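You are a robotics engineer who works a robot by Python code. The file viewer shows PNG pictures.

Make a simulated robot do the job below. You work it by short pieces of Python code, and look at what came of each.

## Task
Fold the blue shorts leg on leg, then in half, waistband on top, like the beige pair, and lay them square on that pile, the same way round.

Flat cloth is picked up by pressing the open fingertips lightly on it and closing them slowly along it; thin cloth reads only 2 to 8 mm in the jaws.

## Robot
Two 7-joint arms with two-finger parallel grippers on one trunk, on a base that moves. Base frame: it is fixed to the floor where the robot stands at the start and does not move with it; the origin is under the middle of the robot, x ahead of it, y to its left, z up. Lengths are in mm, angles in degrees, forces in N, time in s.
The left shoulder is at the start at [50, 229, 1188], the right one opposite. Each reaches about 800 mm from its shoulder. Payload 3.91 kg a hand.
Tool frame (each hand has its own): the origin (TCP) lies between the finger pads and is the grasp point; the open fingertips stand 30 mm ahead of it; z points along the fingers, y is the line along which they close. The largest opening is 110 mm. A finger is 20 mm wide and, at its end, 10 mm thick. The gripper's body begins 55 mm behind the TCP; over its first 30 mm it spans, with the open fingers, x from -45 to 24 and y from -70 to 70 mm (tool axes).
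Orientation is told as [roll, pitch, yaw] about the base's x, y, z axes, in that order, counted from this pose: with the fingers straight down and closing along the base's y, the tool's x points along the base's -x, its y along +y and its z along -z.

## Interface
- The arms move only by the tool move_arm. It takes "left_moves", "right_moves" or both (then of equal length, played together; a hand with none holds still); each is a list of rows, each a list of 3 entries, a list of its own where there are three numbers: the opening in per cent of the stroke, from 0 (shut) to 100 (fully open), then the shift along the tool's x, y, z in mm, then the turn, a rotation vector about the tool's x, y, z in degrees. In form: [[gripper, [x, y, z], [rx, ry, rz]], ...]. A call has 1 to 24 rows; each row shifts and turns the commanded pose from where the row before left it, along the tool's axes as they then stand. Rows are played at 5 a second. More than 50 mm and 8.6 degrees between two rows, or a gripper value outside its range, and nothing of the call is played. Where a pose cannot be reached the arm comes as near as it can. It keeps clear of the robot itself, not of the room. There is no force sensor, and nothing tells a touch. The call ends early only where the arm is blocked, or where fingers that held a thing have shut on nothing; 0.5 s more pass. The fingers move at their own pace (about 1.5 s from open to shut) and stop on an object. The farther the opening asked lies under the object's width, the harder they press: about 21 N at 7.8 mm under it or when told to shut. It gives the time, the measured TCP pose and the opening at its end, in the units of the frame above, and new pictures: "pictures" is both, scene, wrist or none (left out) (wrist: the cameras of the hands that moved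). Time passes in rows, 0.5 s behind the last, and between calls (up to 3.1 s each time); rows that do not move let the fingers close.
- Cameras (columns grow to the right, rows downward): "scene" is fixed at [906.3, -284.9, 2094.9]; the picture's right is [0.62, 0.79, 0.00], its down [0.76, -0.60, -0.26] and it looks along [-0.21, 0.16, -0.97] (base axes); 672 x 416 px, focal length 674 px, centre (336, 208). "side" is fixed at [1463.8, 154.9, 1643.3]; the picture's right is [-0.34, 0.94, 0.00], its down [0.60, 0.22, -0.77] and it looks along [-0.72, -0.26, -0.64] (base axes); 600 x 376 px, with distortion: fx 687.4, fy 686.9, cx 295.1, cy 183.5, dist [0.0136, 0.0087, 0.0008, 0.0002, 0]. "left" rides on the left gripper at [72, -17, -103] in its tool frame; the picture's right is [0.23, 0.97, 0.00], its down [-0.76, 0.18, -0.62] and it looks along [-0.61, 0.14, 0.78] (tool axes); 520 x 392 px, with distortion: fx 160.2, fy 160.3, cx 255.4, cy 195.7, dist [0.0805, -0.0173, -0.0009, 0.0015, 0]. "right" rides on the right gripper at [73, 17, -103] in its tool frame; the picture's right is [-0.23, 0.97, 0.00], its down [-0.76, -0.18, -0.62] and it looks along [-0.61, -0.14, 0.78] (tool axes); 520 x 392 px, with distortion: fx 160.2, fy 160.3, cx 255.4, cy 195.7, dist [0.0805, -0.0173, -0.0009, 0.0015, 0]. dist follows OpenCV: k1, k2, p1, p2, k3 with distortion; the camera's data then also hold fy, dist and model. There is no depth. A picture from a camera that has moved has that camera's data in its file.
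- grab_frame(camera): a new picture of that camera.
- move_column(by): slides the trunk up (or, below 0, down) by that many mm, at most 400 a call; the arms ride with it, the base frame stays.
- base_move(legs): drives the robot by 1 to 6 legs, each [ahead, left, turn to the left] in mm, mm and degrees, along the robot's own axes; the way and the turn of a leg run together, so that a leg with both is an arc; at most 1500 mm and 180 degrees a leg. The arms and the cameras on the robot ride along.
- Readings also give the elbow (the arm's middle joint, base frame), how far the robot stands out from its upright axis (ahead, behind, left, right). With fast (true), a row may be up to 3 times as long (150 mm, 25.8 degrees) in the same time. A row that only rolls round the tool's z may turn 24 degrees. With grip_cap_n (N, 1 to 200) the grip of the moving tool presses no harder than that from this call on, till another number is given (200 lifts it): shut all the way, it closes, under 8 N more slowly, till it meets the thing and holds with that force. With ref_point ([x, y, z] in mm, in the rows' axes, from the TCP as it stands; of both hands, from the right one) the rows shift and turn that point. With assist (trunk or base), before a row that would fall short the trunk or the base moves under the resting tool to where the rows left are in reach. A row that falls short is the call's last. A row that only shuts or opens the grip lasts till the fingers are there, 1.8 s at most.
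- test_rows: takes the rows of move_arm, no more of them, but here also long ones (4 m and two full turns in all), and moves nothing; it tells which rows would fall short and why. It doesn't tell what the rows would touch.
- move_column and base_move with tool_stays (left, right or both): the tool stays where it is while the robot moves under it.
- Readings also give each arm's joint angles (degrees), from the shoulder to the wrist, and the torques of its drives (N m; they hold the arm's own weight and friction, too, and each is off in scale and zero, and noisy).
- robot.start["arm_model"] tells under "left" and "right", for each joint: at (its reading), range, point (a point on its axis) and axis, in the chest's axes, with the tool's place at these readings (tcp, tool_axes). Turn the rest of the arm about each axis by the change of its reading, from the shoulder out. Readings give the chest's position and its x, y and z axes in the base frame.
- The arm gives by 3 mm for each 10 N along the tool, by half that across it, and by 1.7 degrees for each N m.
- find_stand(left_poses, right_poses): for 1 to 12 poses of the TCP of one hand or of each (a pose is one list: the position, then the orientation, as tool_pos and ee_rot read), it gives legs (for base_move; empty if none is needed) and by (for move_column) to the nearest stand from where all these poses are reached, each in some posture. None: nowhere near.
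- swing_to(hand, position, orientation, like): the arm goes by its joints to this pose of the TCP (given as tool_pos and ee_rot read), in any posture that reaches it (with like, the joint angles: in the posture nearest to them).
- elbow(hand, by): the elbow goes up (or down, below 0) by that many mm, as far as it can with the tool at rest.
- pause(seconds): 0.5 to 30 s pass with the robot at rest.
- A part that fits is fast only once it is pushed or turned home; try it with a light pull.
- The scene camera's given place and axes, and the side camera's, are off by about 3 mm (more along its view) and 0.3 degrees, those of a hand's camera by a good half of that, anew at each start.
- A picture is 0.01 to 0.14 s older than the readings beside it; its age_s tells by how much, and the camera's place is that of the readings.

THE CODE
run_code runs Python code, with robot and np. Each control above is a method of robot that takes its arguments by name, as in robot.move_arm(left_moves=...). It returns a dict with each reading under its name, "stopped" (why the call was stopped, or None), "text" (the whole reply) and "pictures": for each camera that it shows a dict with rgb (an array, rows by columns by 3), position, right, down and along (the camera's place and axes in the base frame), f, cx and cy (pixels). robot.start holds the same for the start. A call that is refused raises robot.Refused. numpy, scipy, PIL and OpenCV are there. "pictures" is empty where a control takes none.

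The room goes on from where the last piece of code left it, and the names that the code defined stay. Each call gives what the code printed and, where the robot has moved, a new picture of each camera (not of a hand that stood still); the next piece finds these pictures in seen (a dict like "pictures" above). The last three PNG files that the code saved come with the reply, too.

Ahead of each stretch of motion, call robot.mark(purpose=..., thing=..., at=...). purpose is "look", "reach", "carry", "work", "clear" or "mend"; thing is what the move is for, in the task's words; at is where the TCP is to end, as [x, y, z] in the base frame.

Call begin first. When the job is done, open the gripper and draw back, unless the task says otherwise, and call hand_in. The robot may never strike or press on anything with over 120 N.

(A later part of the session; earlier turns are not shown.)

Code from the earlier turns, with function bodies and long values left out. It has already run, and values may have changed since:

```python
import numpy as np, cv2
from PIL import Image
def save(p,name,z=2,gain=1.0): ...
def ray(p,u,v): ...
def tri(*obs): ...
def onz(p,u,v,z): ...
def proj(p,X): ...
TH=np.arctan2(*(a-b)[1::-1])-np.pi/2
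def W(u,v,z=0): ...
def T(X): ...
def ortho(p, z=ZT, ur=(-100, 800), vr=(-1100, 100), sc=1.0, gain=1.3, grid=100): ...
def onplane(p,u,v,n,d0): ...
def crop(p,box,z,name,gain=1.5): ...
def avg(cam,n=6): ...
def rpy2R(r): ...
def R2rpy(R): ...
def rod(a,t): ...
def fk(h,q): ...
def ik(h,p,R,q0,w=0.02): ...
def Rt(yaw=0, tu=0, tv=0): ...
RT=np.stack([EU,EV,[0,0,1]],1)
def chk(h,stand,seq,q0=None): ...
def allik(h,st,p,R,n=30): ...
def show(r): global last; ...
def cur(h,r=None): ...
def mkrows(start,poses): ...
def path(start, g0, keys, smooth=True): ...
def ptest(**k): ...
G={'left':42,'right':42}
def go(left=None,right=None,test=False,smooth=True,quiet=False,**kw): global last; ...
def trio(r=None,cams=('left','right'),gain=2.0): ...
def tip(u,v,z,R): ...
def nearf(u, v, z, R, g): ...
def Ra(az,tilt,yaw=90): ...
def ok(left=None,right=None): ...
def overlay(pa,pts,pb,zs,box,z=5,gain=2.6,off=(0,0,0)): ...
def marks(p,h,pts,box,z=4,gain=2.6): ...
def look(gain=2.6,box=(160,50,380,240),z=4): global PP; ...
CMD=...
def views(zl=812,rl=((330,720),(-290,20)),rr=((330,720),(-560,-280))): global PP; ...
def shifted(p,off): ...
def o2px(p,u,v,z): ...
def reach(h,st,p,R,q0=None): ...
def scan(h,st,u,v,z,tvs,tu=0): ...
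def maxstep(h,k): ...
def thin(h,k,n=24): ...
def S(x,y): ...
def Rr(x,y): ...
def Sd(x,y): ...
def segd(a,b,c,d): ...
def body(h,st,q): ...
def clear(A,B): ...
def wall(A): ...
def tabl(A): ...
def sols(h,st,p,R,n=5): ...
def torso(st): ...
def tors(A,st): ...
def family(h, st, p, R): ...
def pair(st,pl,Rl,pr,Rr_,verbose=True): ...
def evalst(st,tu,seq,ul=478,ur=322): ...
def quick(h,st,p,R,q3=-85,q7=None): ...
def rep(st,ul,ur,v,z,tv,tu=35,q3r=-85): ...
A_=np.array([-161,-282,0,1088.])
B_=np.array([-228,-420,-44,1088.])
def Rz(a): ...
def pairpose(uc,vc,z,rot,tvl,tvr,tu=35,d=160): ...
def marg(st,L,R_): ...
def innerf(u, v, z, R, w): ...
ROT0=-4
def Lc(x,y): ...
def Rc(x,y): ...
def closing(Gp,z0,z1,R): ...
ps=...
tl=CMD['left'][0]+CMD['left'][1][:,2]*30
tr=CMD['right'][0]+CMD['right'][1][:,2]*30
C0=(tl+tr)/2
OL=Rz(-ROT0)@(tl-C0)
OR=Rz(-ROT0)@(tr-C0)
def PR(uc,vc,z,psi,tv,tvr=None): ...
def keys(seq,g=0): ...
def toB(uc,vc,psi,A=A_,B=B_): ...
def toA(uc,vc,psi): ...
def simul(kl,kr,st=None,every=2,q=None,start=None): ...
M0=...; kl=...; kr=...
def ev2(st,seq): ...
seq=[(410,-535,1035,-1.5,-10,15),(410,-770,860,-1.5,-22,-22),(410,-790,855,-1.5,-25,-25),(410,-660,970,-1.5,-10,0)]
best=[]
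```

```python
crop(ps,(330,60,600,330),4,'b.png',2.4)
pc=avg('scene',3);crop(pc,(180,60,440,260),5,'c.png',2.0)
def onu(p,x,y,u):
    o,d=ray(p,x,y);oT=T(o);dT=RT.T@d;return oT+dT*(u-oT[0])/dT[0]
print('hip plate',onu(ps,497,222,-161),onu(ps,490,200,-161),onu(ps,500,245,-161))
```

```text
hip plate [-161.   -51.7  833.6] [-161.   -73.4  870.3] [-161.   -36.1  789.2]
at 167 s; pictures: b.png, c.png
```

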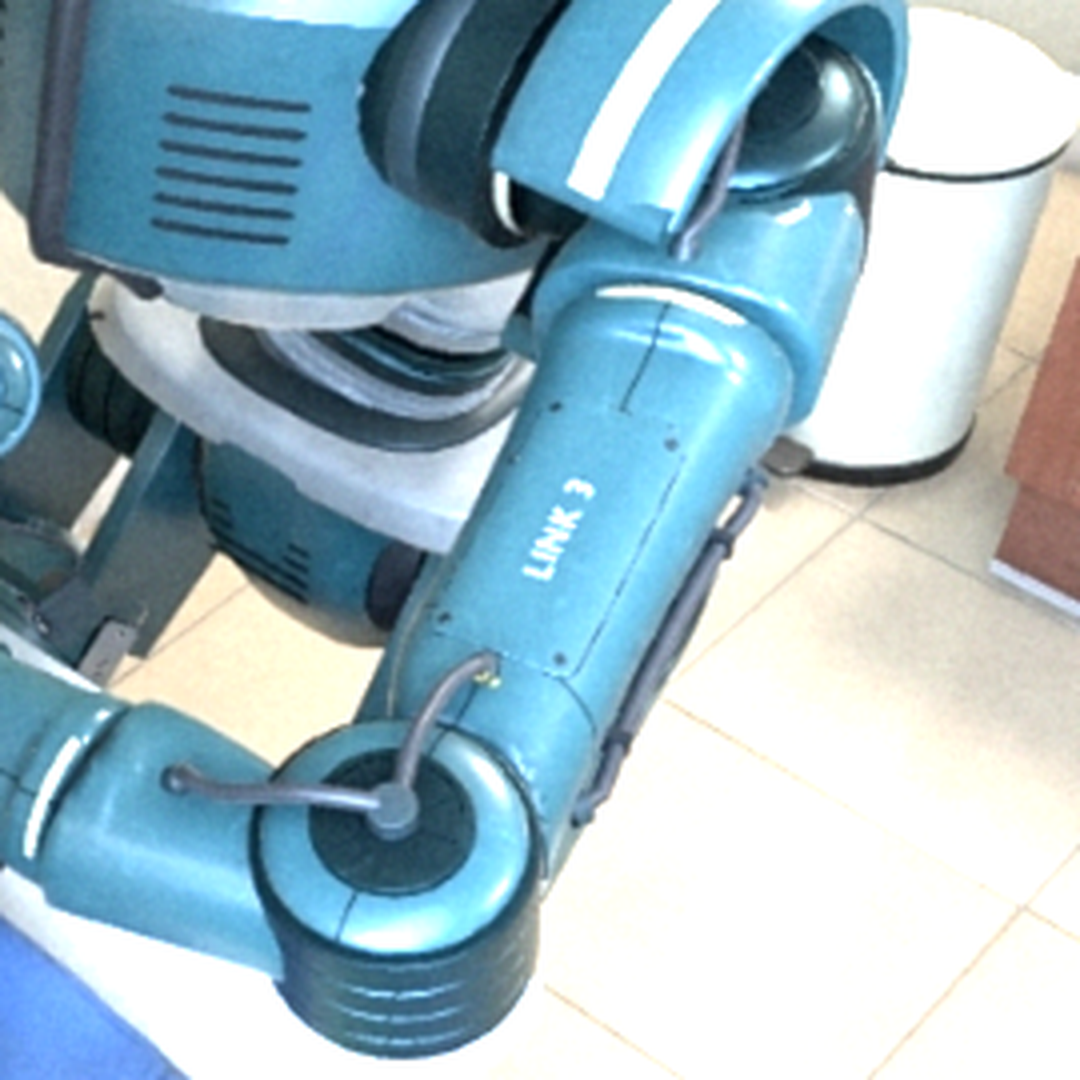

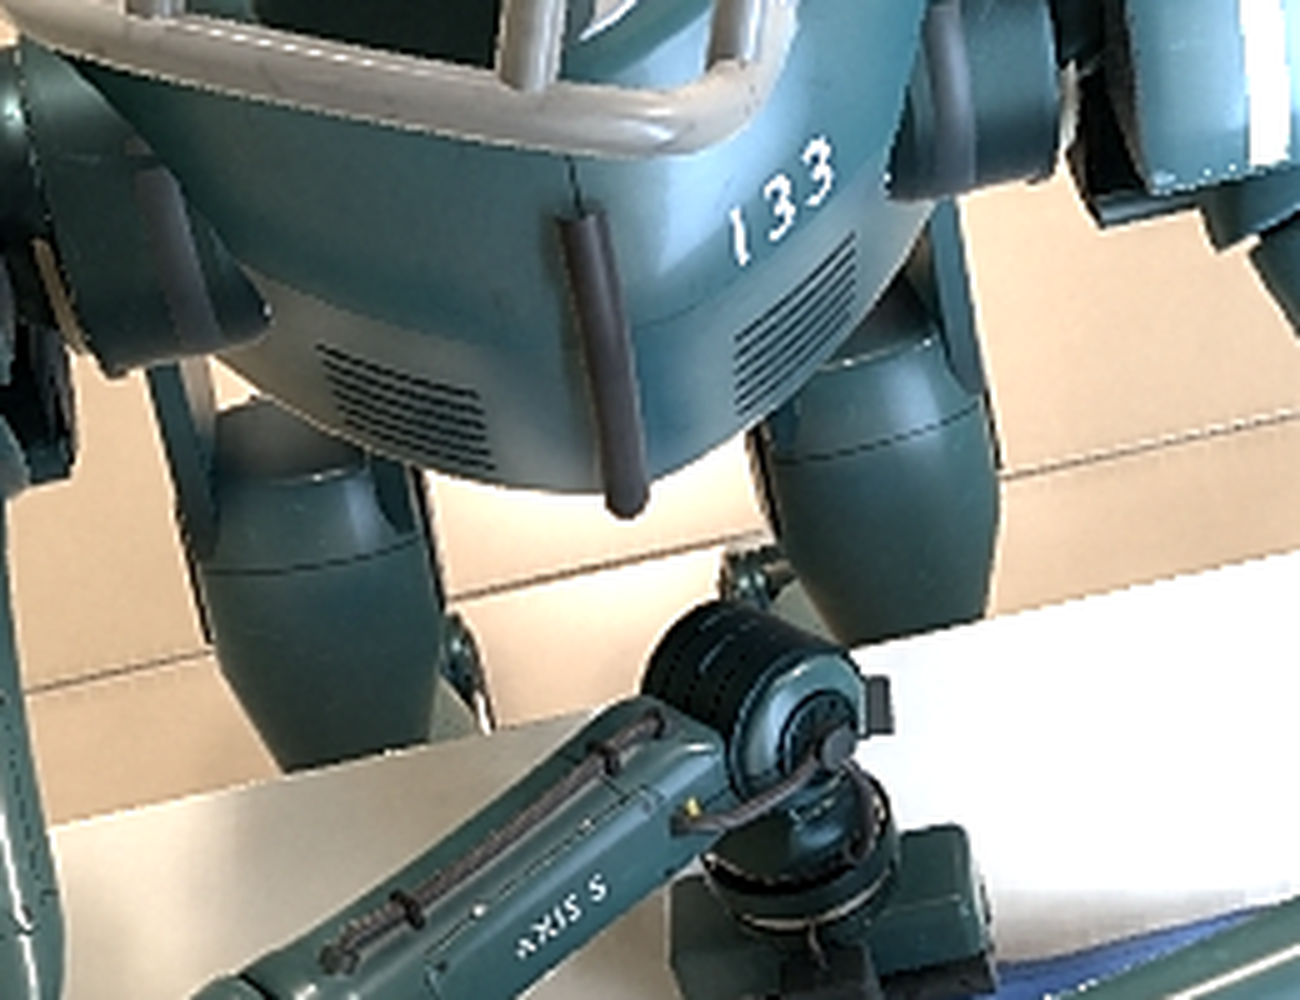

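```python
seq=[(410,-535,1035,-1.5,-5,22),(410,-770,860,-1.5,-24,-22),(410,-790,855,-1.5,-28,-25),(410,-660,970,-1.5,-10,0)]
best=[]
for hd in (-39,-41,-43,-45,-47):
    for u0 in (-218,):
        for v0 in (-380,-390,-400,-410,-420,-430):
            r=ev2((u0,v0,hd,1088),seq)
            if r is not None: best.append((round(min(r[0]/3,r[1]-15,(r[2]+23)*2)),r.round(0).tolist(),(u0,v0,hd)))
best.sort(reverse=True)
for b in best[:8]: print(b)
B_=np.array([-218,-402,-44,1088.])
print(toA(400,-520,-1.5))
def toB(uc,vc,psi):
    p=Rz(B_[2]-A_[2])@np.array([uc-A_[0],vc-A_[1],0]);return p[0]+B_[0],p[1]+B_[1],psi+B_[2]-A_[2]
for M0 in [(355,20,1062,40,-8,10),(345,55,1062,42.5,-8,15),(360,70,1062,42.5,-8,20)]:
    print('M0 in B',np.round(toB(M0[0],M0[1],M0[3])))
    kl,kr=keys([(5,288,-185,925,-4,-2,4),(5,298,-110,1035,3,-10,0),(8,*M0)])
    ql,qr=simul(kl,kr,every=4)
    print('wall at B',[round(wall(body('right',A_+(B_-A_)*f,qr))) for f in(.5,.75,1)])
```

```text
(18, [72.0, 36.0, -14.0, 55.0, 21.0], (-218, -400, -43))
(18, [55.0, 35.0, -12.0, 60.0, 20.0], (-218, -410, -41))
(16, [65.0, 41.0, -15.0, 56.0, 21.0], (-218, -410, -43))
(16, [48.0, 40.0, -13.0, 60.0, 20.0], (-218, -420, -41))
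(14, [82.0, 36.0, -16.0, 51.0, 22.0], (-218, -390, -45))
(14, [82.0, 29.0, -15.0, 50.0, 22.0], (-218, -380, -45))
(14, [79.0, 29.0, -13.0, 54.0, 21.0], (-218, -390, -43))
(14, [41.0, 45.0, -15.0, 60.0, 20.0], (-218, -430, -41))
(np.float64(365.5216843234482), np.float64(62.41677650369945), np.float64(42.5))
M0 in B [ 363. -543.   -4.]
0 err 0 0 [  74.   21.  -86.  104. -141.   92.   74.] [  91.    2. -105.  120.   48.  -90.  130.] cl 20 fo gb wall 336 tab 99 tors 32
4 err 0 0 [  78.   33.  -74.  112. -128.   89.   70.] [ 99.  -6. -93. 110.  65. -98. 120.] cl 14 fo gb wall 336 tab 182 tors 55
8 err 0 0 [  85.   42.  -63.  111. -115.   93.   66.] [ 108.  -14.  -82.   94.   74. -101.  104.] cl 5 fo gb wall 336 tab 220 tors 80
12 err 0 0 [  88.   48.  -61.  106. -115.   98.   70.] [108. -14. -78.  86.  73. -92.  84.] cl 4 fo gb wall 336 tab 233 tors 103
16 err 0 0 [  90.   50.  -63.   97. -121.  102.   73.] [103. -13. -75.  75.  75. -78.  58.] cl 14 fo gb wall 336 tab 241 tors 142
17 err 0 0 [  91.   51.  -63.   94. -122.  102.   74.] [101. -14. -74.  70.  77. -75.  49.] cl 19 fo gb wall 336 tab 243 tors 150
wall at B [250, 174, 110]
M0 in B [ 380. -511.   -2.]
0 err 0 0 [  74.   21.  -86.  104. -141.   92.   74.] [  91.    2. -105.  120.   48.  -90.  130.] cl 20 fo gb wall 336 tab 99 tors 32
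4 err 0 0 [  78.   33.  -74.  112. -128.   89.   70.] [ 99.  -6. -93. 110.  65. -98. 120.] cl 14 fo gb wall 336 tab 182 tors 55
8 err 0 0 [  85.   42.  -63.  111. -115.   93.   66.] [ 108.  -13.  -82.   94.   74. -101.  104.] cl 5 fo gb wall 336 tab 220 tors 79
12 err 0 0 [  88.   49.  -61.  107. -115.   98.   70.] [107. -15. -78.  85.  73. -90.  84.] cl 3 fo gb wall 336 tab 232 tors 105
16 err 0 0 [  90.   54.  -62.   98. -120.  102.   72.] [101. -16. -73.  70.  76. -75.  55.] cl 13 fo gb wall 336 tab 239 tors 141
17 err 0 0 [  90.   55.  -62.   94. -122.  102.   72.] [100. -18. -72.  64.  78. -72.  46.] cl 20 fo gb wall 336 tab 240 tors 144
wall at B [272, 196, 129]
M0 in B [ 401. -511.   -2.]
0 err 0 0 [  74.   21.  -86.  104. -141.   92.   74.] [  91.    2. -105.  120.   48.  -90.  130.] cl 20 fo gb wall 336 tab 99 tors 32
4 err 0 0 [  78.   33.  -74.  112. -128.   89.   70.] [ 99.  -6. -93. 110.  65. -98. 120.] cl 14 fo gb wall 336 tab 182 tors 55
8 err 0 0 [  85.   42.  -63.  111. -115.   93.   66.] [ 108.  -13.  -82.   94.   74. -101.  104.] cl 5 fo gb wall 336 tab 220 tors 79
12 err 0 0 [  88.   49.  -61.  106. -115.   97.   69.] [106. -14. -77.  84.  73. -89.  84.] cl 2 fo gb wall 336 tab 232 tors 108
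16 err 0 0 [  90.   54.  -62.   94. -121.  100.   70.] [100. -18. -72.  65.  77. -72.  53.] cl 13 fo gb wall 336 tab 239 tors 145
17 err 0 0 [  90.   55.  -62.   90. -123.  100.   69.] [ 99. -20. -71.  57.  81. -69.  42.] cl 20 fo gb wall 336 tab 241 tors 142
wall at B [274, 207, 140]
at 167 s; pictures: none, as the robot has not moved
```

```python
B_=np.array([-218,-402,-43,1088.])
kl,kr=keys([(6,288,-185,930,-4,-2,4)])
if ok(kl,kr):
    robot.mark(purpose='carry',thing='folded blue shorts to the pile',at=list(map(float,W(310,-765,880))))
    go(left=kl,right=kr)
    look(box=(110,0,450,260),z=3);ps=avg('side',4); crop(ps,(120,130,440,376),5,'b.png',2.0)
```

```text
t 168.3 stopped None
left T [ 349.8 -191.   954.5] rpyT [  2.3  34.8 177.3] w 9.2 q [  79.   33.  -73.  111. -127.   90.   69.] elb [ 154.  101. 1042.] tq [14.53, -1.01, 7.18, 0.9, -0.57, -0.19, -0.08]
right T [ 193.1 -177.4  954. ] rpyT [  4.8 -34.8  -6.6] w 13.0 q [100.  -5. -92. 110.  66. -98. 120.] elb [ 192. -460. 1141.] tq [9.44, 0.4, 5.71, -0.83, -0.74, -0.21, 0.02]
base [-161.3 -282.4] hd 0.2 chest [-161.3 -281.  1087.9] [540.0, 300.0, 450.0, 300.0]
left off cmd [0.4 0.5 0.2]
right off cmd [ 0.9 -0.3 -0.8]
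at 169 s; pictures: scene, right, left, side, b.png
```

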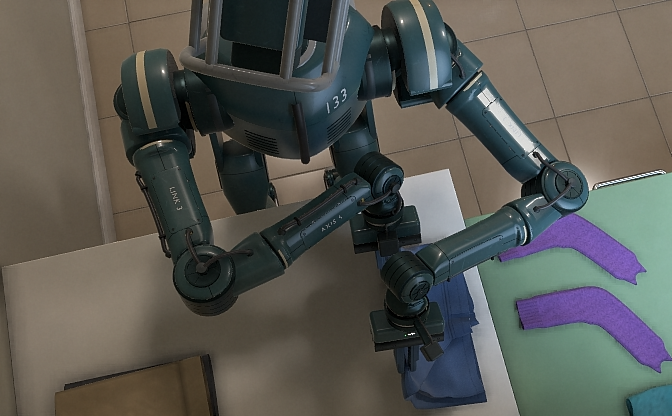

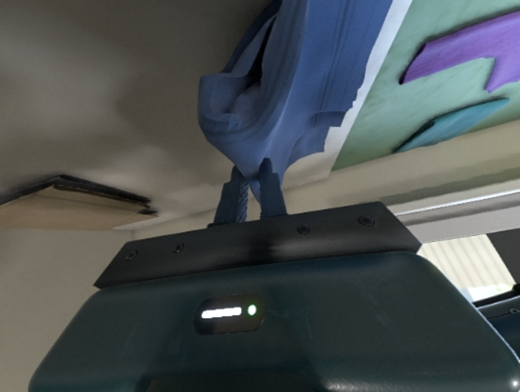

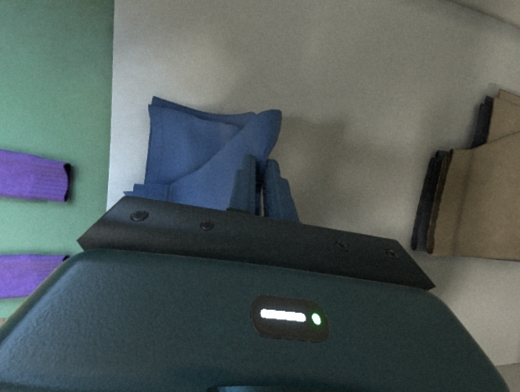

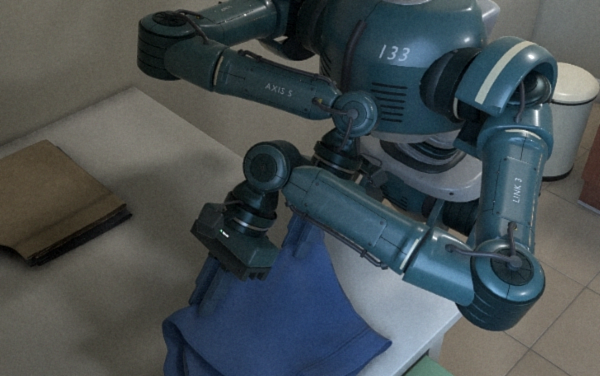

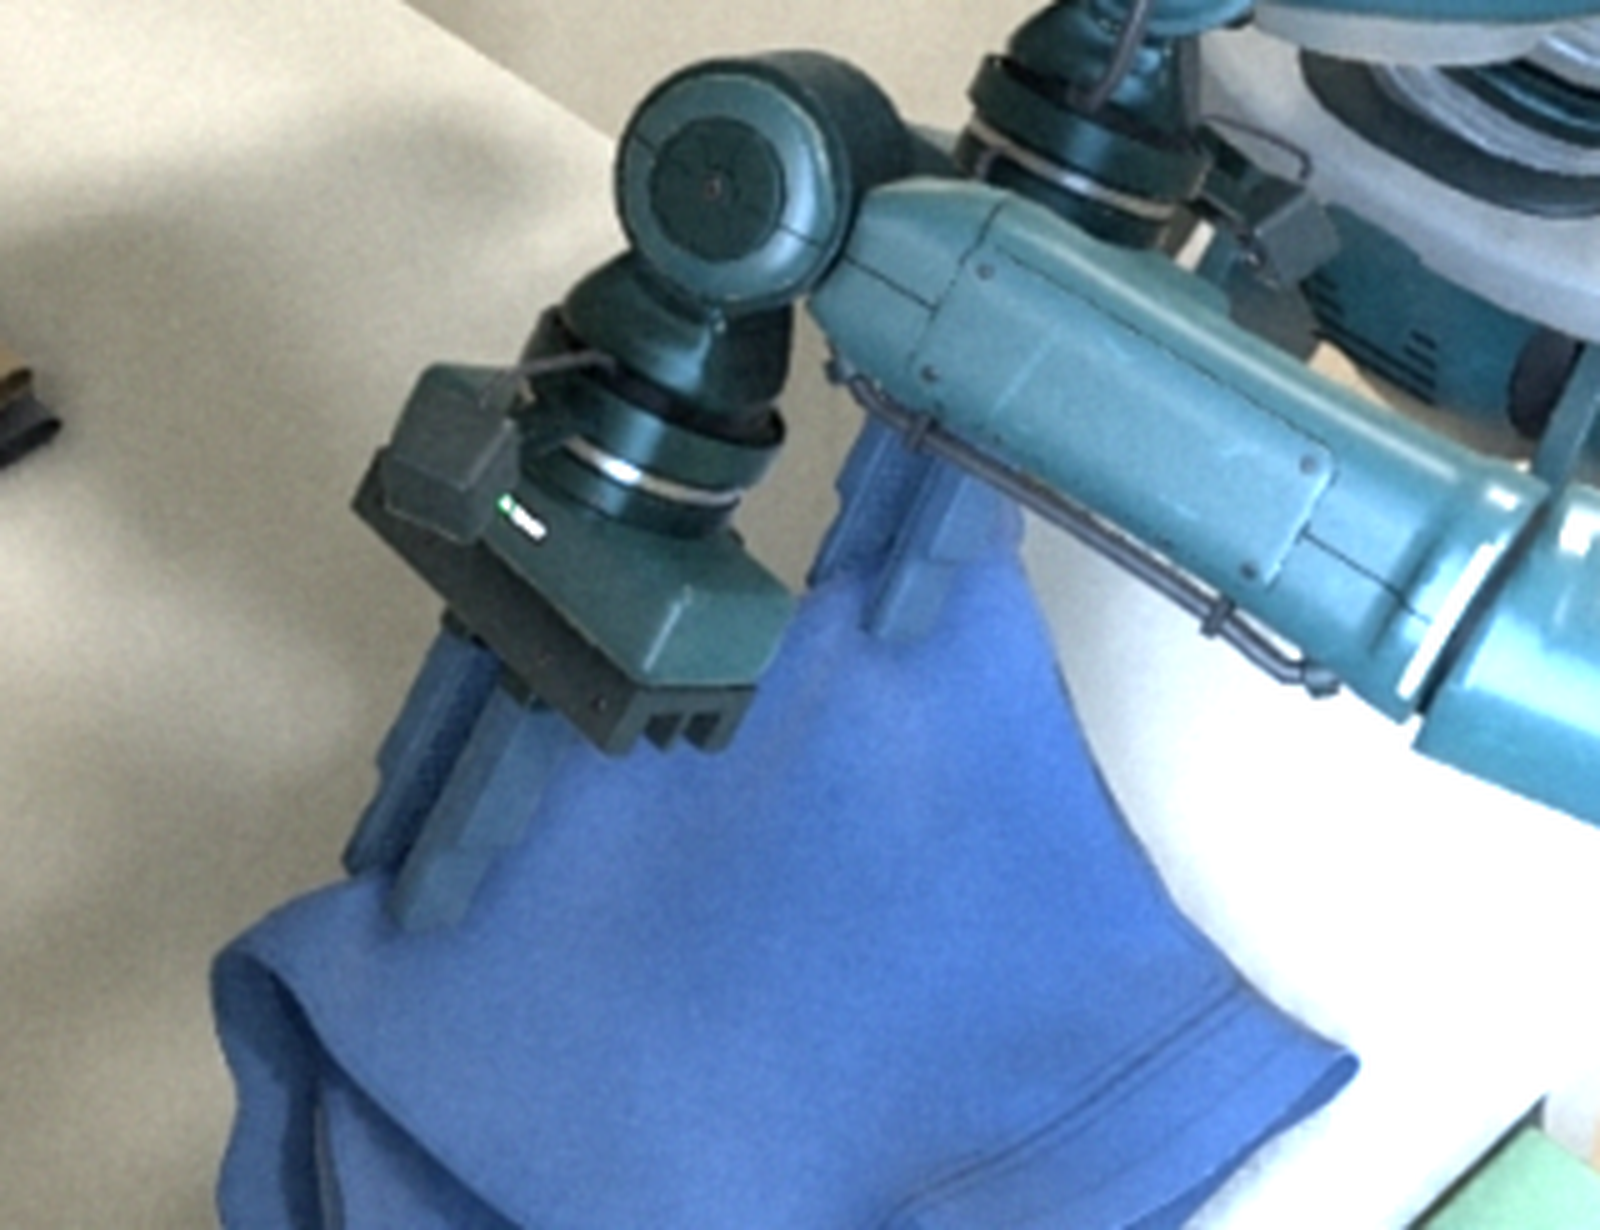

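```python
M0=(350,32,1066,41.5,-8,13)
print(np.round(toB(M0[0],M0[1],M0[3])))
kl,kr=keys([(5,298,-115,1040,1,-10,0),(10,*M0)])
print(maxstep('left',kl),maxstep('right',kr))
if ok(kl,kr):
    robot.mark(purpose='carry',thing='folded blue shorts to the pile',at=list(map(float,W(310,-765,880))))
    go(left=kl,right=kr)
    look(box=(110,0,450,260),z=3);ps=avg('side',4); crop(ps,(200,80,600,376),4,'b.png',2.0)
```

```text
[ 370. -521.   -2.]
(np.float64(32.44893834935128), np.float64(4.054534005283468)) (np.float64(32.14105163183059), np.float64(4.2452904494274595))
t 172.2 stopped None
left T [ 396.7   74.  1089.7] rpyT [   9.8   34.4 -132.9] w 8.4 q [  91.   52.  -63.   94. -122.  103.   74.] elb [  92.  181. 1102.] tq [14.71, -0.54, 5.92, 0.37, -1.1, -0.4, -0.08]
right T [ 280.9  -32.6 1088. ] rpyT [ 15.4 -33.7  33. ] w 9.2 q [102. -14. -74.  68.  80. -73.  48.] elb [ 178. -416. 1155.] tq [11.89, 1.73, 5.63, -0.17, -0.16, 0.49, 0.05]
base [-161.3 -282.4] hd 0.2 chest [-161.5 -280.5 1088.9] [590.0, 300.0, 530.0, 300.0]
left off cmd [ 0.7  0.8 -0.4]
right off cmd [ 1.2  1.  -2.2]
at 175 s; pictures: scene, right, left, side, b.png
```

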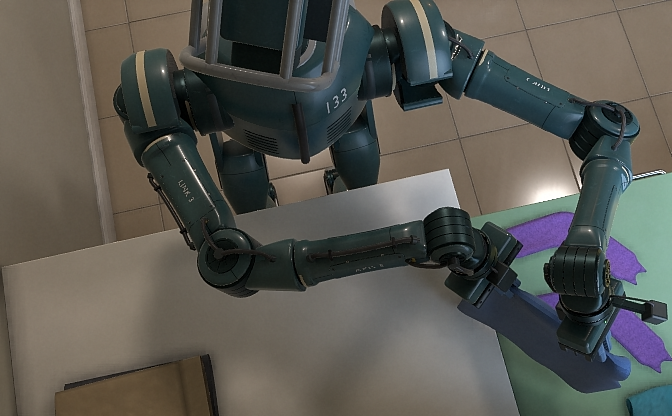

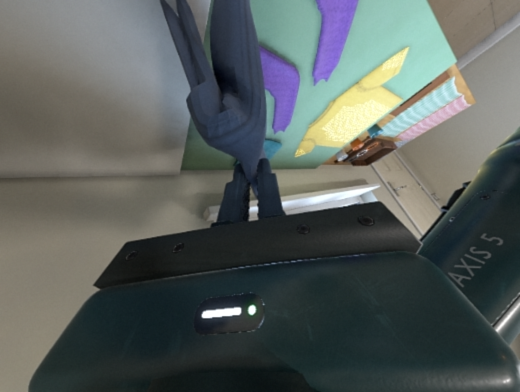

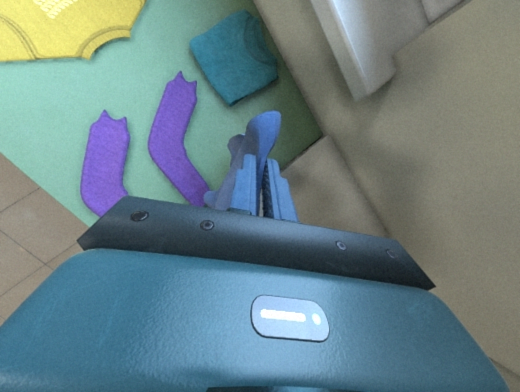

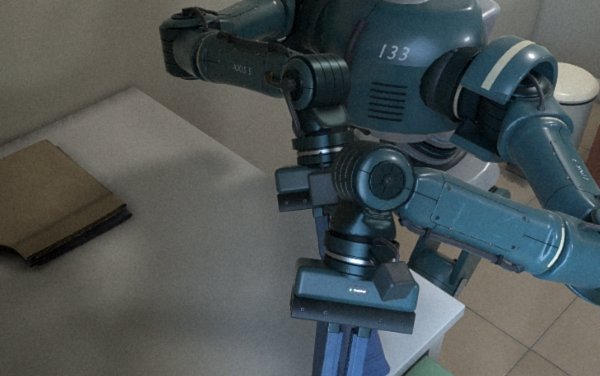

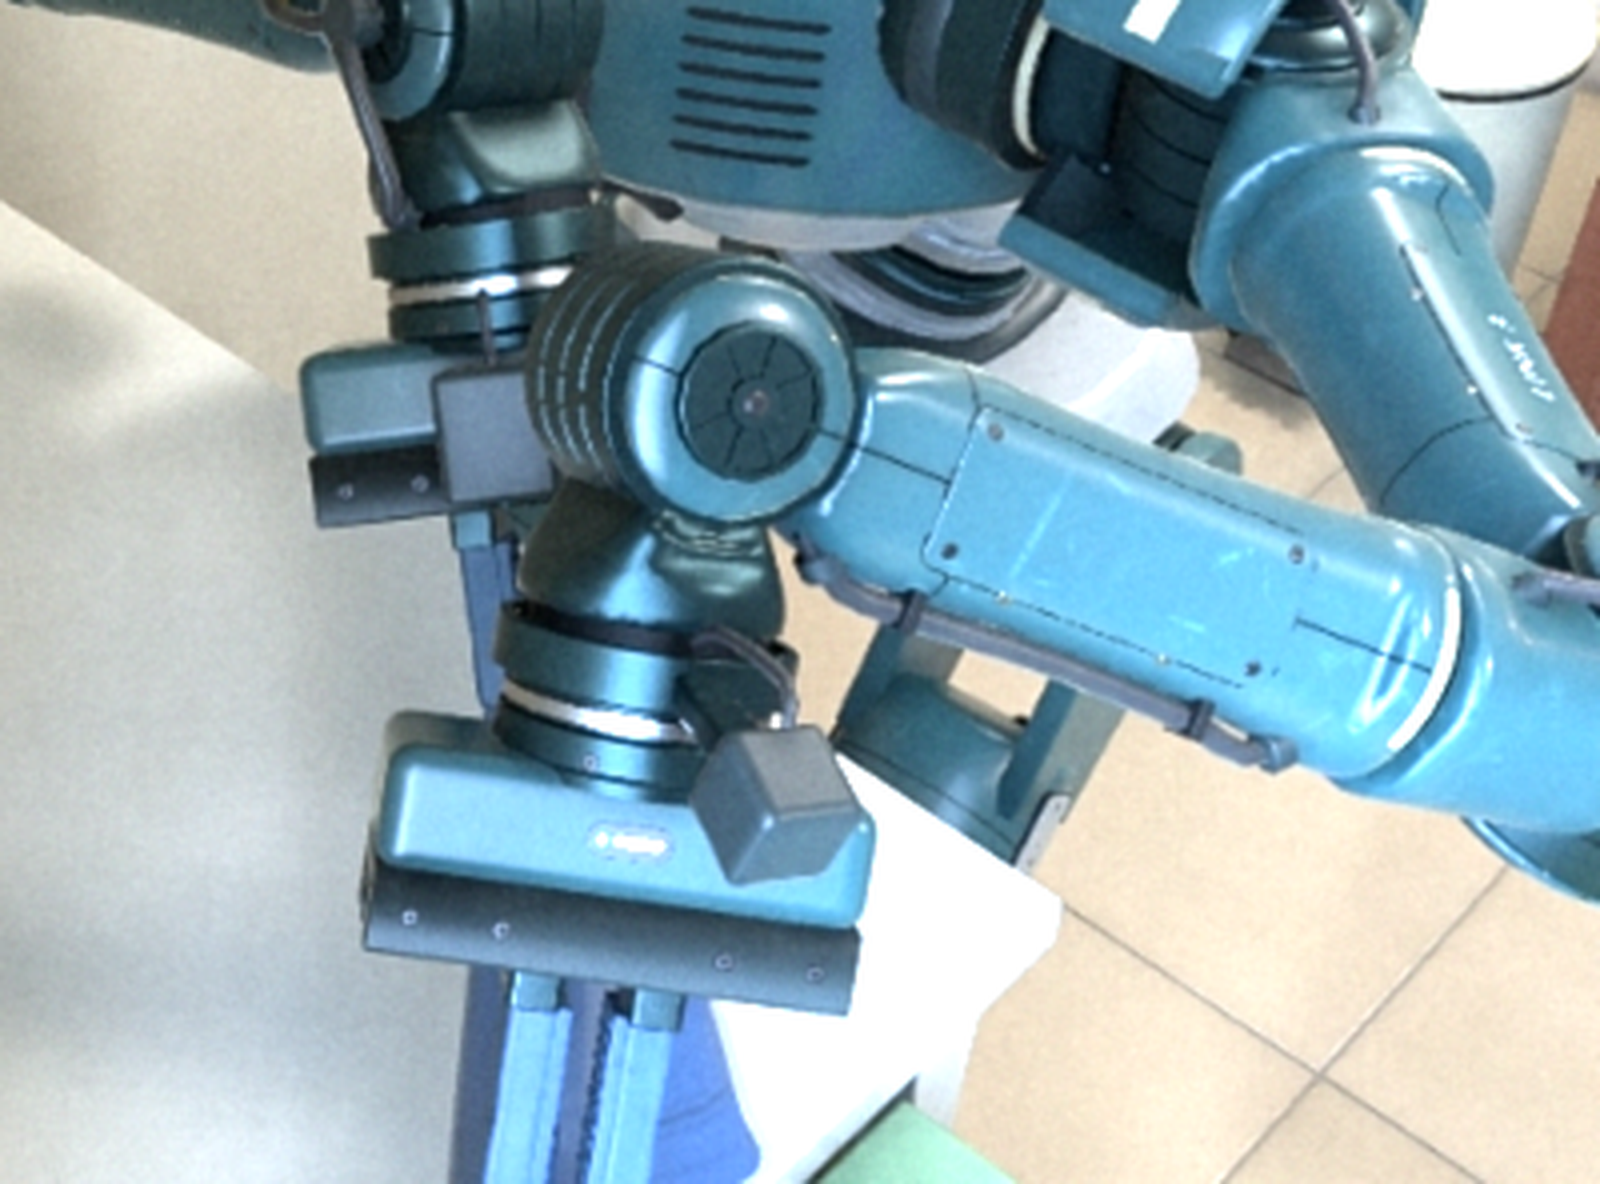

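```python
def leg(a,b):
    th=np.radians(b[2]-a[2]);d=(Rz(-a[2])@np.array([b[0]-a[0],b[1]-a[1],0]))[:2]
    s=np.sin(th)/th;c=(1-np.cos(th))/th;x=np.linalg.solve([[s,-c],[c,s]],d);return [float(x[0]),float(x[1]),float(np.degrees(th))]
a0=(-161.3,-282.4,0.2);a1=(-205,-320,-10)
legs=[leg(a0,a1),leg(a1,B_[:3])];print(legs)
robot.mark(purpose='carry',thing='folded blue shorts to the pile',at=list(map(float,W(275,-520,1088))))
r=robot.base_move(legs=legs);show(r);print(r['text'][:200] if r['stopped'] else '')
CMD={'left':cur('left'),'right':cur('right')}
for h in CMD: print(h,CMD[h][0]+CMD[h][1][:,2]*30)
look(box=(110,0,450,260),z=3);ps=avg('side',4); crop(ps,(0,60,320,320),5,'b.png',2.0)
```

```text
[[-40.38191700090192, -41.24975208185773, -10.2], [25.30235620184321, -80.29037125053951, -33.0]]
t 177.9 stopped None
left T [ 432.8 -519.7 1089.3] rpyT [   9.8   34.4 -175.5] w 8.1 q [  91.   52.  -63.   94. -122.  103.   74.] elb [ 283. -234. 1102.] tq [13.65, -0.19, 6.5, 0.72, -0.94, -0.57, -0.15]
right T [ 274.8 -519.8 1087.8] rpyT [ 15.5 -34.  -10. ] w 9.2 q [102. -14. -74.  69.  80. -73.  48.] elb [ -61. -732. 1155.] tq [11.8, 1.19, 5.86, -0.69, -0.13, 0.41, 0.09]
base [-217.  -401.3] hd -42.5 chest [-217.8 -401.2 1089.2] [590.0, 300.0, 530.0, 300.0]

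left [ 449.9 -523.5 1064.9]
right [ 292.1 -514.7 1063.8]
at 182 s; pictures: scene, right, left, side, b.png
```

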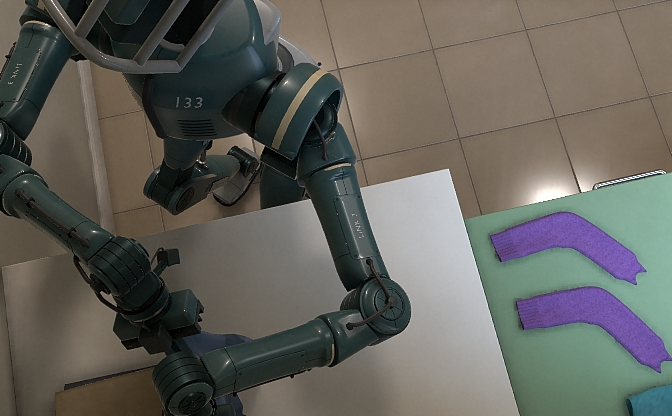

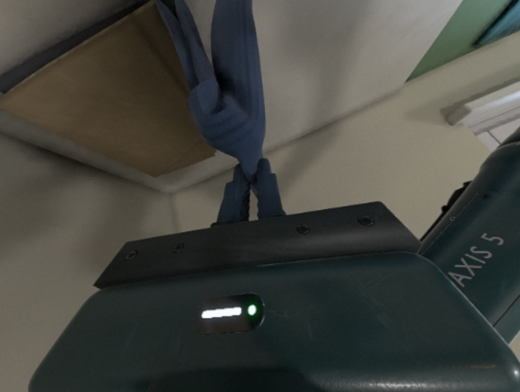

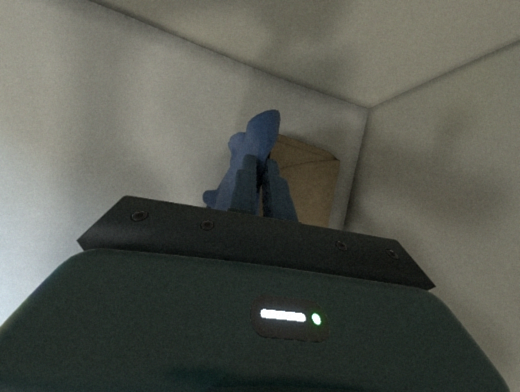

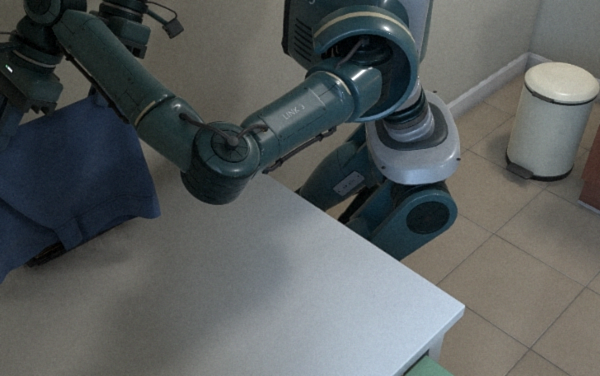

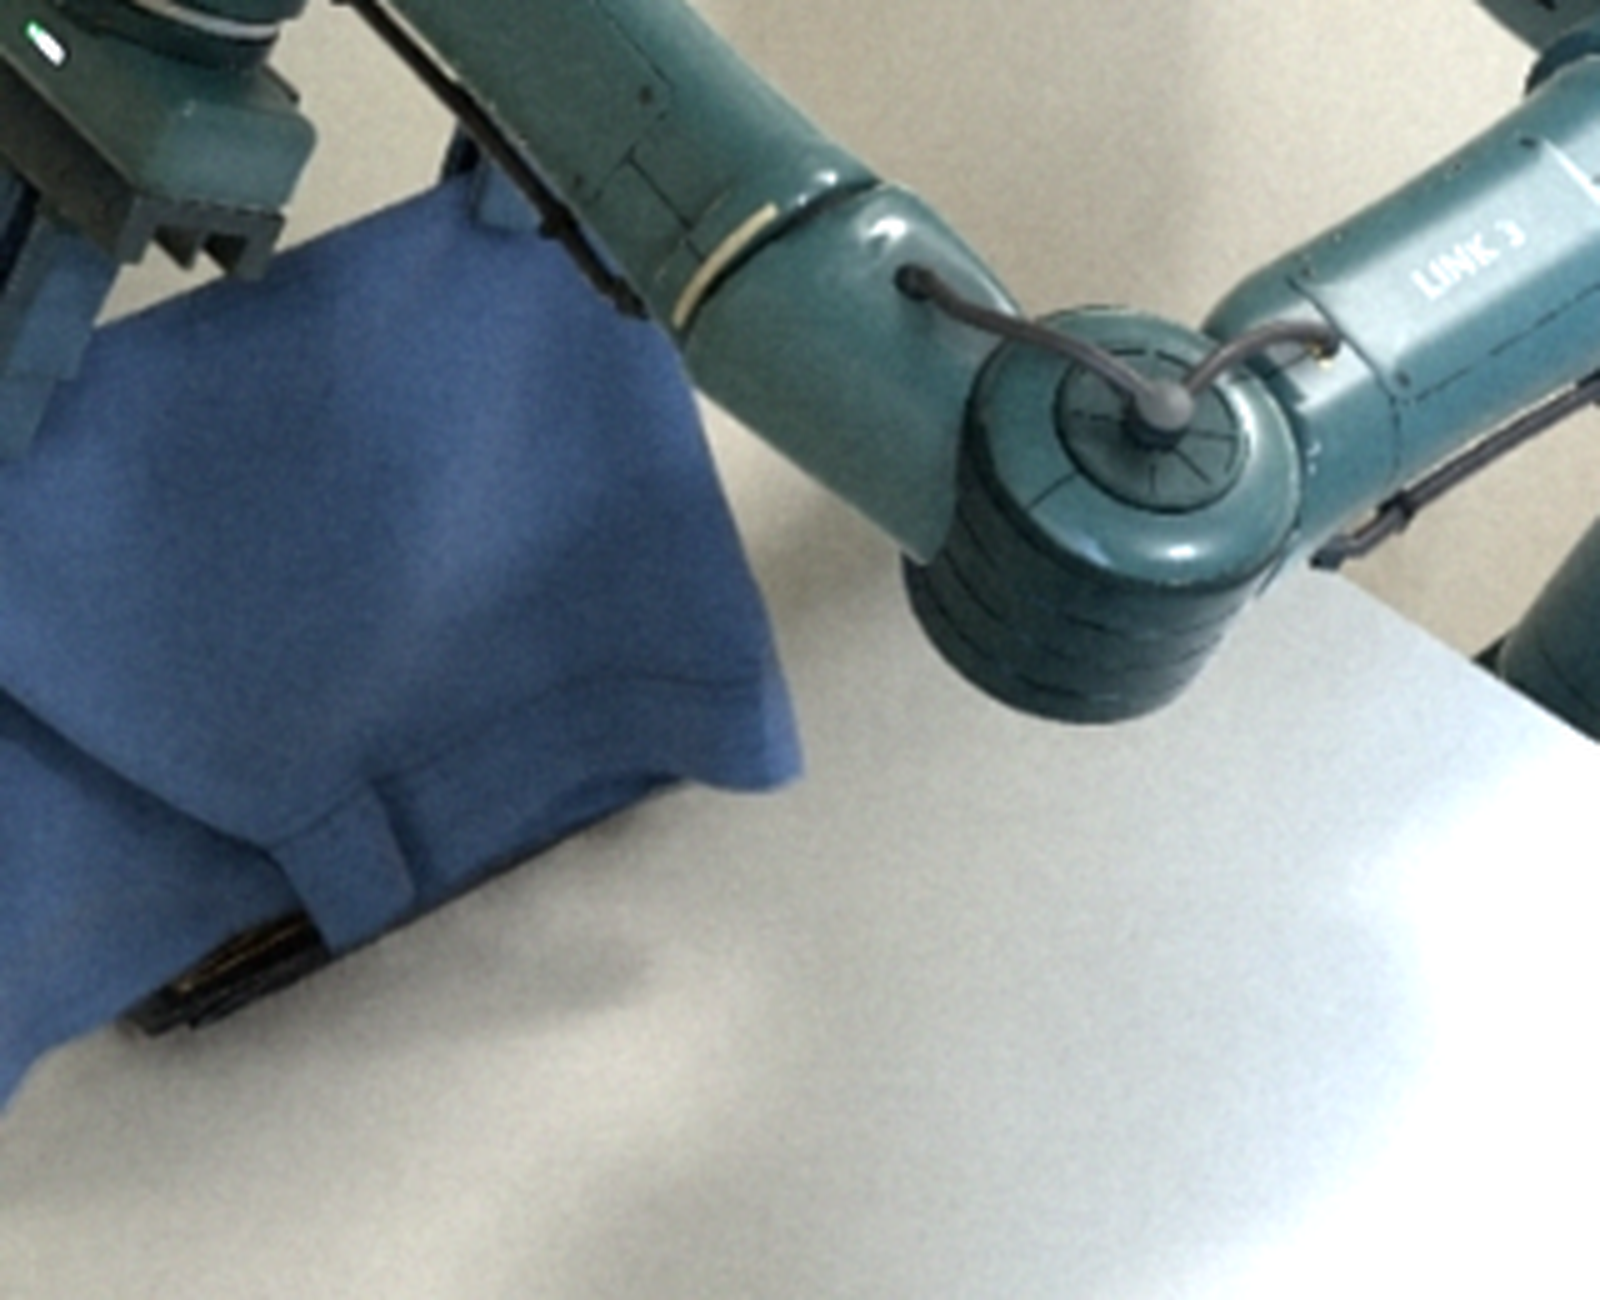

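```python
def onv(p,x,y,v):
    o,d=ray(p,x,y);oT=T(o);dT=RT.T@d;return oT+dT*(v-oT[1])/dT[1]
def Sd(x,y): return (x/5-.5,60+y/5-.5)
for n,p in[('waist near corner',(800,775)),('waist far corner',(332,952)),('waist mid',(560,835)),('hem at waist corner',(300,912)),('hem far',(50,1050)),('left tip',(15,460)),('right tip',(500,228))]:
    print(n,[onv(ps,*Sd(*p),v).round(0) for v in(-500,-520,-540)])
pc=avg('scene',3);crop(pc,(40,250,300,416),6,'c.png',2.6)
A=ortho(PP['right'],z=832,ur=(200,640),vr=(-900,-460),sc=2,gain=2.4,grid=50);B=ortho(PP['left'],z=832,ur=(200,640),vr=(-900,-460),sc=2,gain=2.4,grid=50)
Image.fromarray(np.hstack([B,A])).save('a.png')
crop(PP['right'],(120,0,360,200),5,'b.png',2.8)
```

```text
waist near corner [array([ 224., -500.,  808.]), array([ 212., -520.,  787.]), array([ 201., -540.,  767.])]
waist far corner [array([ 402., -500.,  846.]), array([ 395., -520.,  827.]), array([ 388., -540.,  807.])]
waist mid [array([ 317., -500.,  841.]), array([ 308., -520.,  822.]), array([ 299., -540.,  802.])]
hem at waist corner [array([ 408., -500.,  869.]), array([ 401., -520.,  850.]), array([ 394., -540.,  831.])]
hem far [array([ 493., -500.,  869.]), array([ 488., -520.,  850.]), array([ 483., -540.,  831.])]
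left tip [array([ 446., -500., 1070.]), array([ 440., -520., 1056.]), array([ 434., -540., 1041.])]
right tip [array([ 292., -500., 1073.]), array([ 282., -520., 1059.]), array([ 272., -540., 1045.])]
at 183 s; pictures: c.png, a.png, b.png
```

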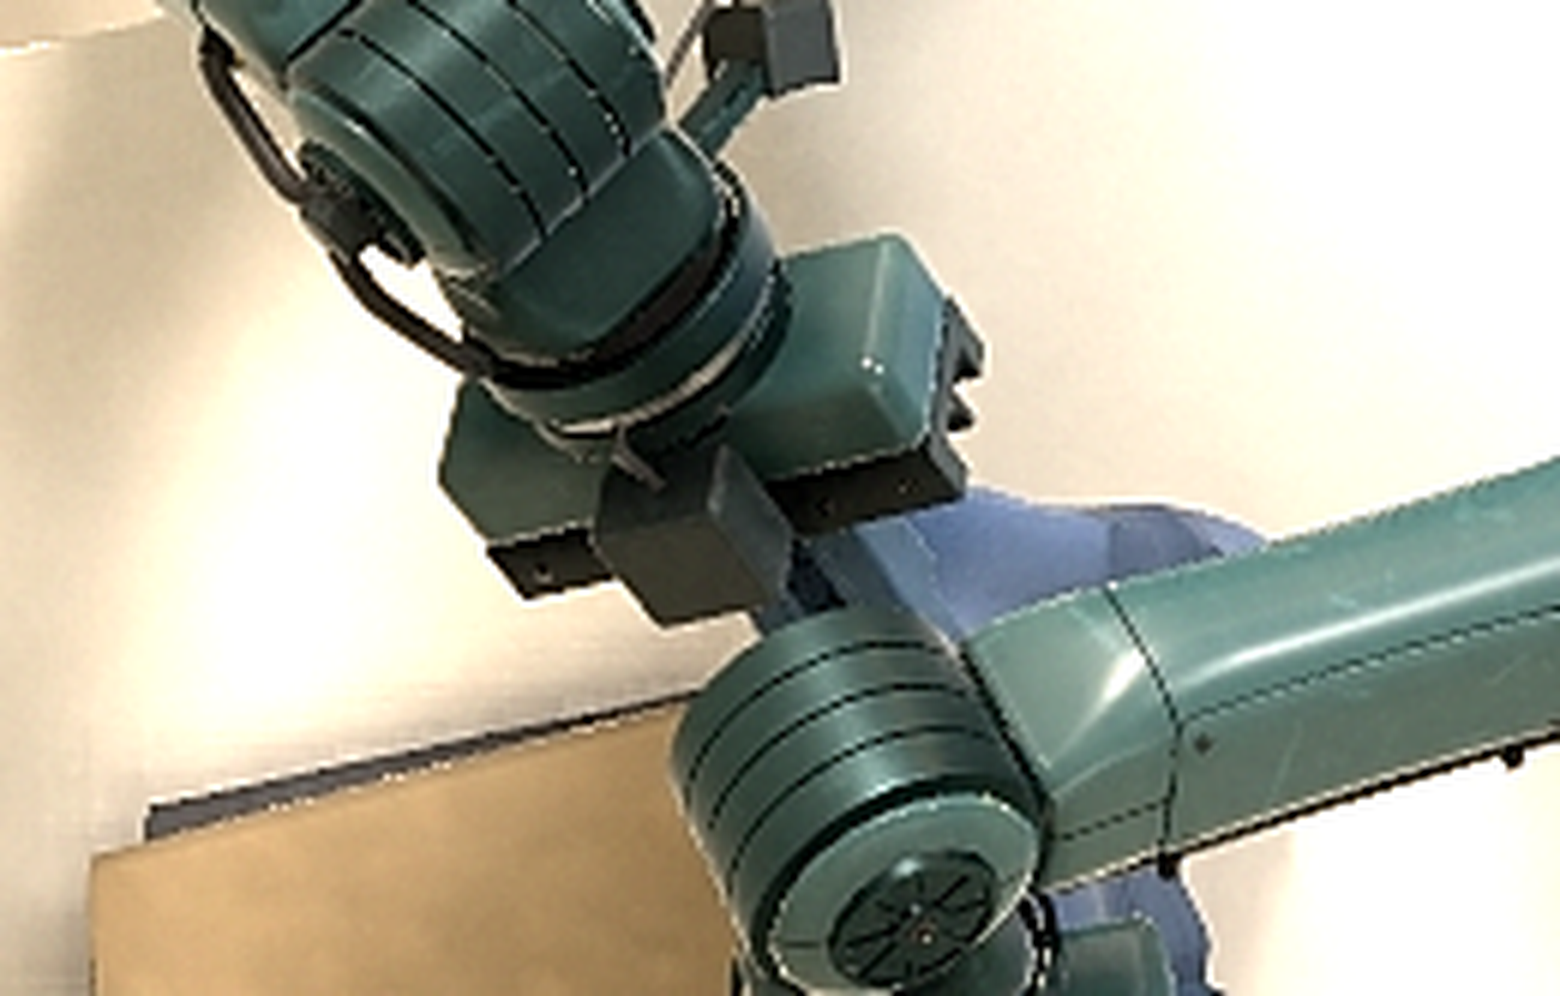

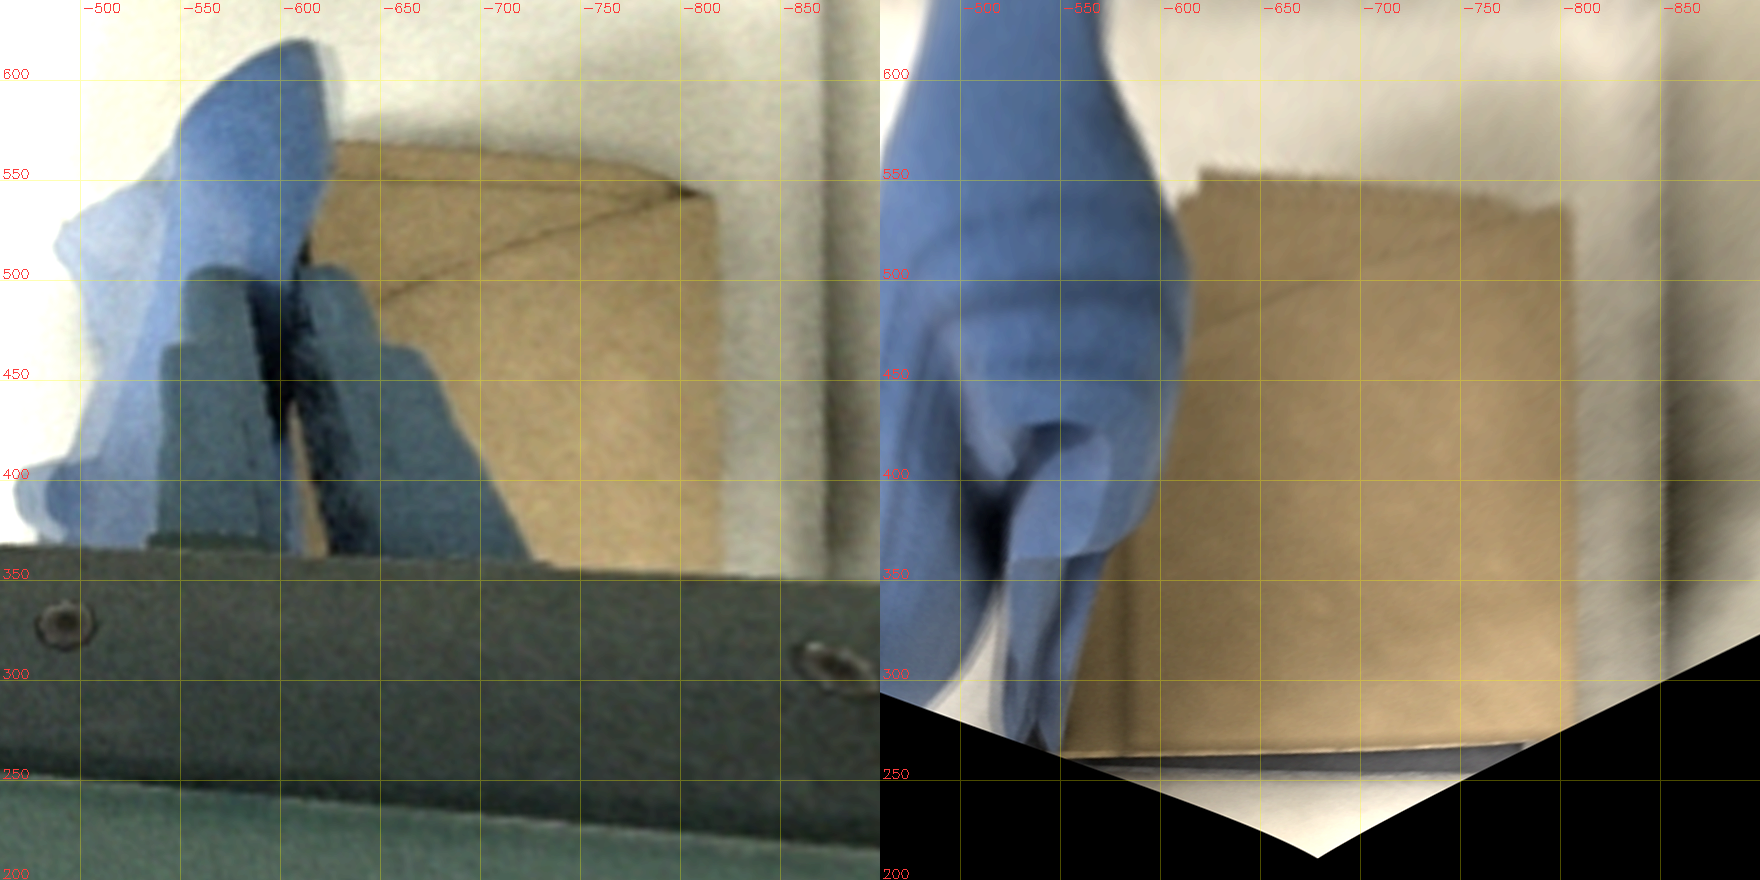

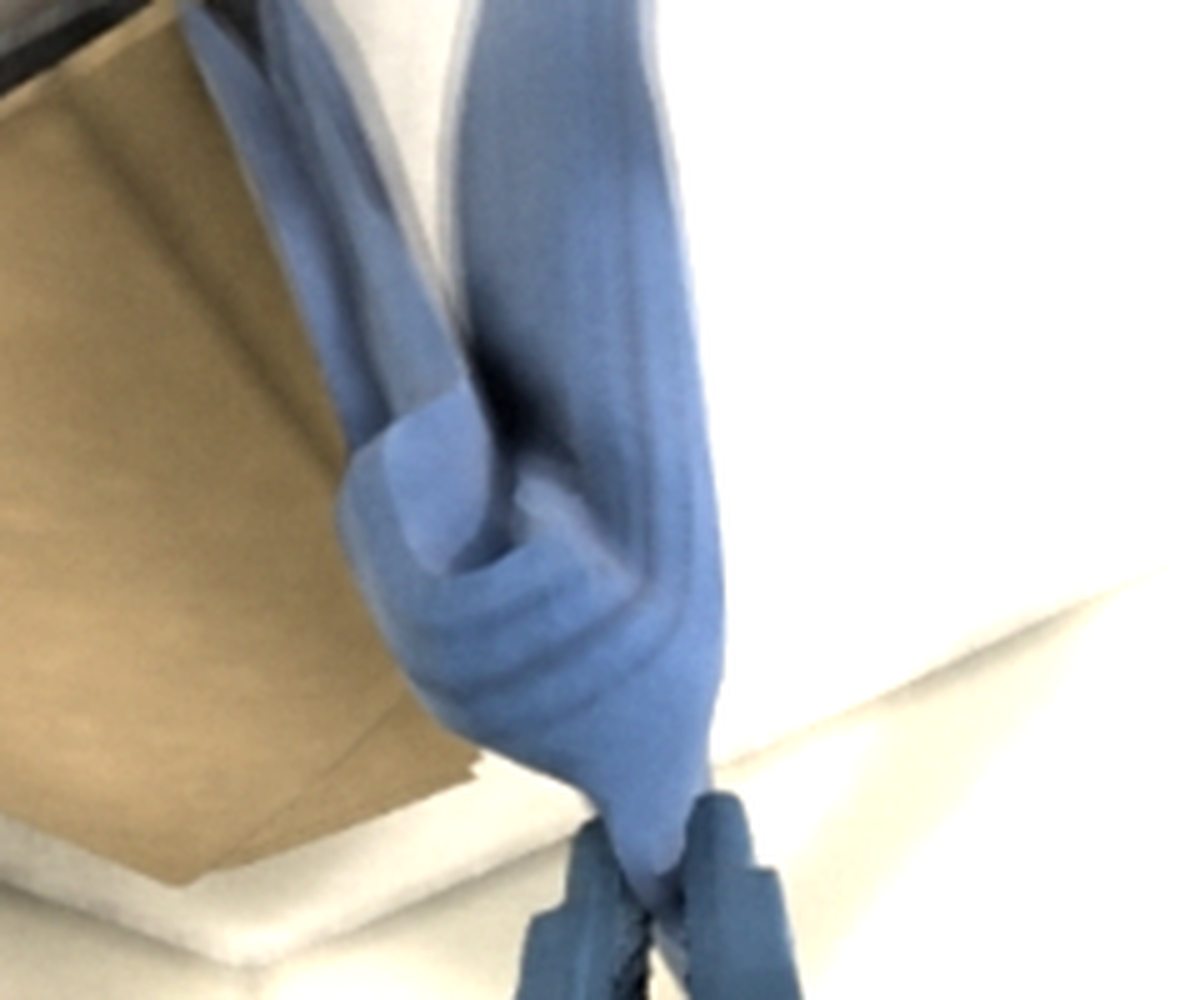

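```python
s1=[(3,407,-522,1062,0.5,-8,16),(3,409,-570,1040,0.5,-8,12),(4,409,-645,988,0.5,-12,3)]
s2=[(4,409,-725,908,0.5,-18,-10),(4,409,-772,864,0.5,-22,-20)]
kl,kr=keys(s1+s2);simul(kl,kr,every=3);print(ok(kl,kr))
kl,kr=keys(s1);print(maxstep('left',kl),maxstep('right',kr))
if ok(kl,kr):
    robot.mark(purpose='carry',thing='folded blue shorts onto the pile',at=list(map(float,W(313,-762,887))))
    go(left=kl,right=kr)
    look(box=(60,0,400,260),z=3);ps=avg('side',3); crop(ps,(0,60,320,320),5,'b.png',2.2)
```

```text
0 err 0 0 [  91.   51.  -63.   90. -123.  102.   72.] [101. -16. -74.  63.  81. -72.  44.] cl 20 fo gb wall 126 tab 230 tors 150
3 err 0 0 [  91.   49.  -64.   84. -125.   99.   70.] [100. -18. -73.  56.  82. -70.  37.] cl 19 fo gb wall 133 tab 230 tors 149
6 err 0 0 [  89.   41.  -66.   77. -128.   95.   73.] [ 97. -12. -76.  58.  80. -69.  32.] cl 20 fo gb wall 106 tab 230 tors 169
9 err 0 0 [  86.   33.  -68.   70. -132.   88.   77.] [ 94.  -8. -80.  61.  76. -67.  28.] cl 24 fo gb wall 82 tab 219 tors 187
12 err 0 0 [  81.   24.  -70.   58. -136.   76.   81.] [ 90.  -4. -87.  61.  69. -63.  25.] cl 30 fo gb wall 65 tab 184 tors 200
15 err 0 0 [  79.   16.  -70.   46. -138.   66.   82.] [ 88.  -3. -93.  60.  62. -59.  23.] cl 29 wr wr wall 59 tab 139 tors 203
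17 err 0 0 [  78.   11.  -70.   38. -139.   61.   82.] [ 87.  -3. -96.  59.  58. -57.  24.] cl 28 wr wr wall 60 tab 119 tors 203
True
(np.float64(24.85204418151553), np.float64(1.000118492979707)) (np.float64(24.3039297234007), np.float64(2.2501844368851187))
t 186.1 stopped None
left T [ 470.5 -642.5 1012.1] rpyT [  14.2   34.3 -171.3] w 8.1 q [  86.   33.  -68.   70. -132.   88.   77.] elb [ 276. -336. 1078.] tq [17.41, 0.44, 5.58, 1.4, -0.92, -0.46, -0.17]
right T [ 313.3 -644.8 1012.6] rpyT [  3.7 -34.8  -1.5] w 8.9 q [ 94.  -8. -80.  60.  76. -67.  27.] elb [ -70. -763. 1116.] tq [13.7, -0.24, 5.51, -0.15, -0.16, 0.32, -0.02]
base [-217.  -401.5] hd -42.5 chest [-217.8 -401.9 1090. ] [700.0, 300.0, 460.0, 300.0]
left off cmd [-0.2 -0.2  0.3]
right off cmd [ 0.4 -0.7 -0.2]
at 187 s; pictures: scene, right, left, side, b.png
```

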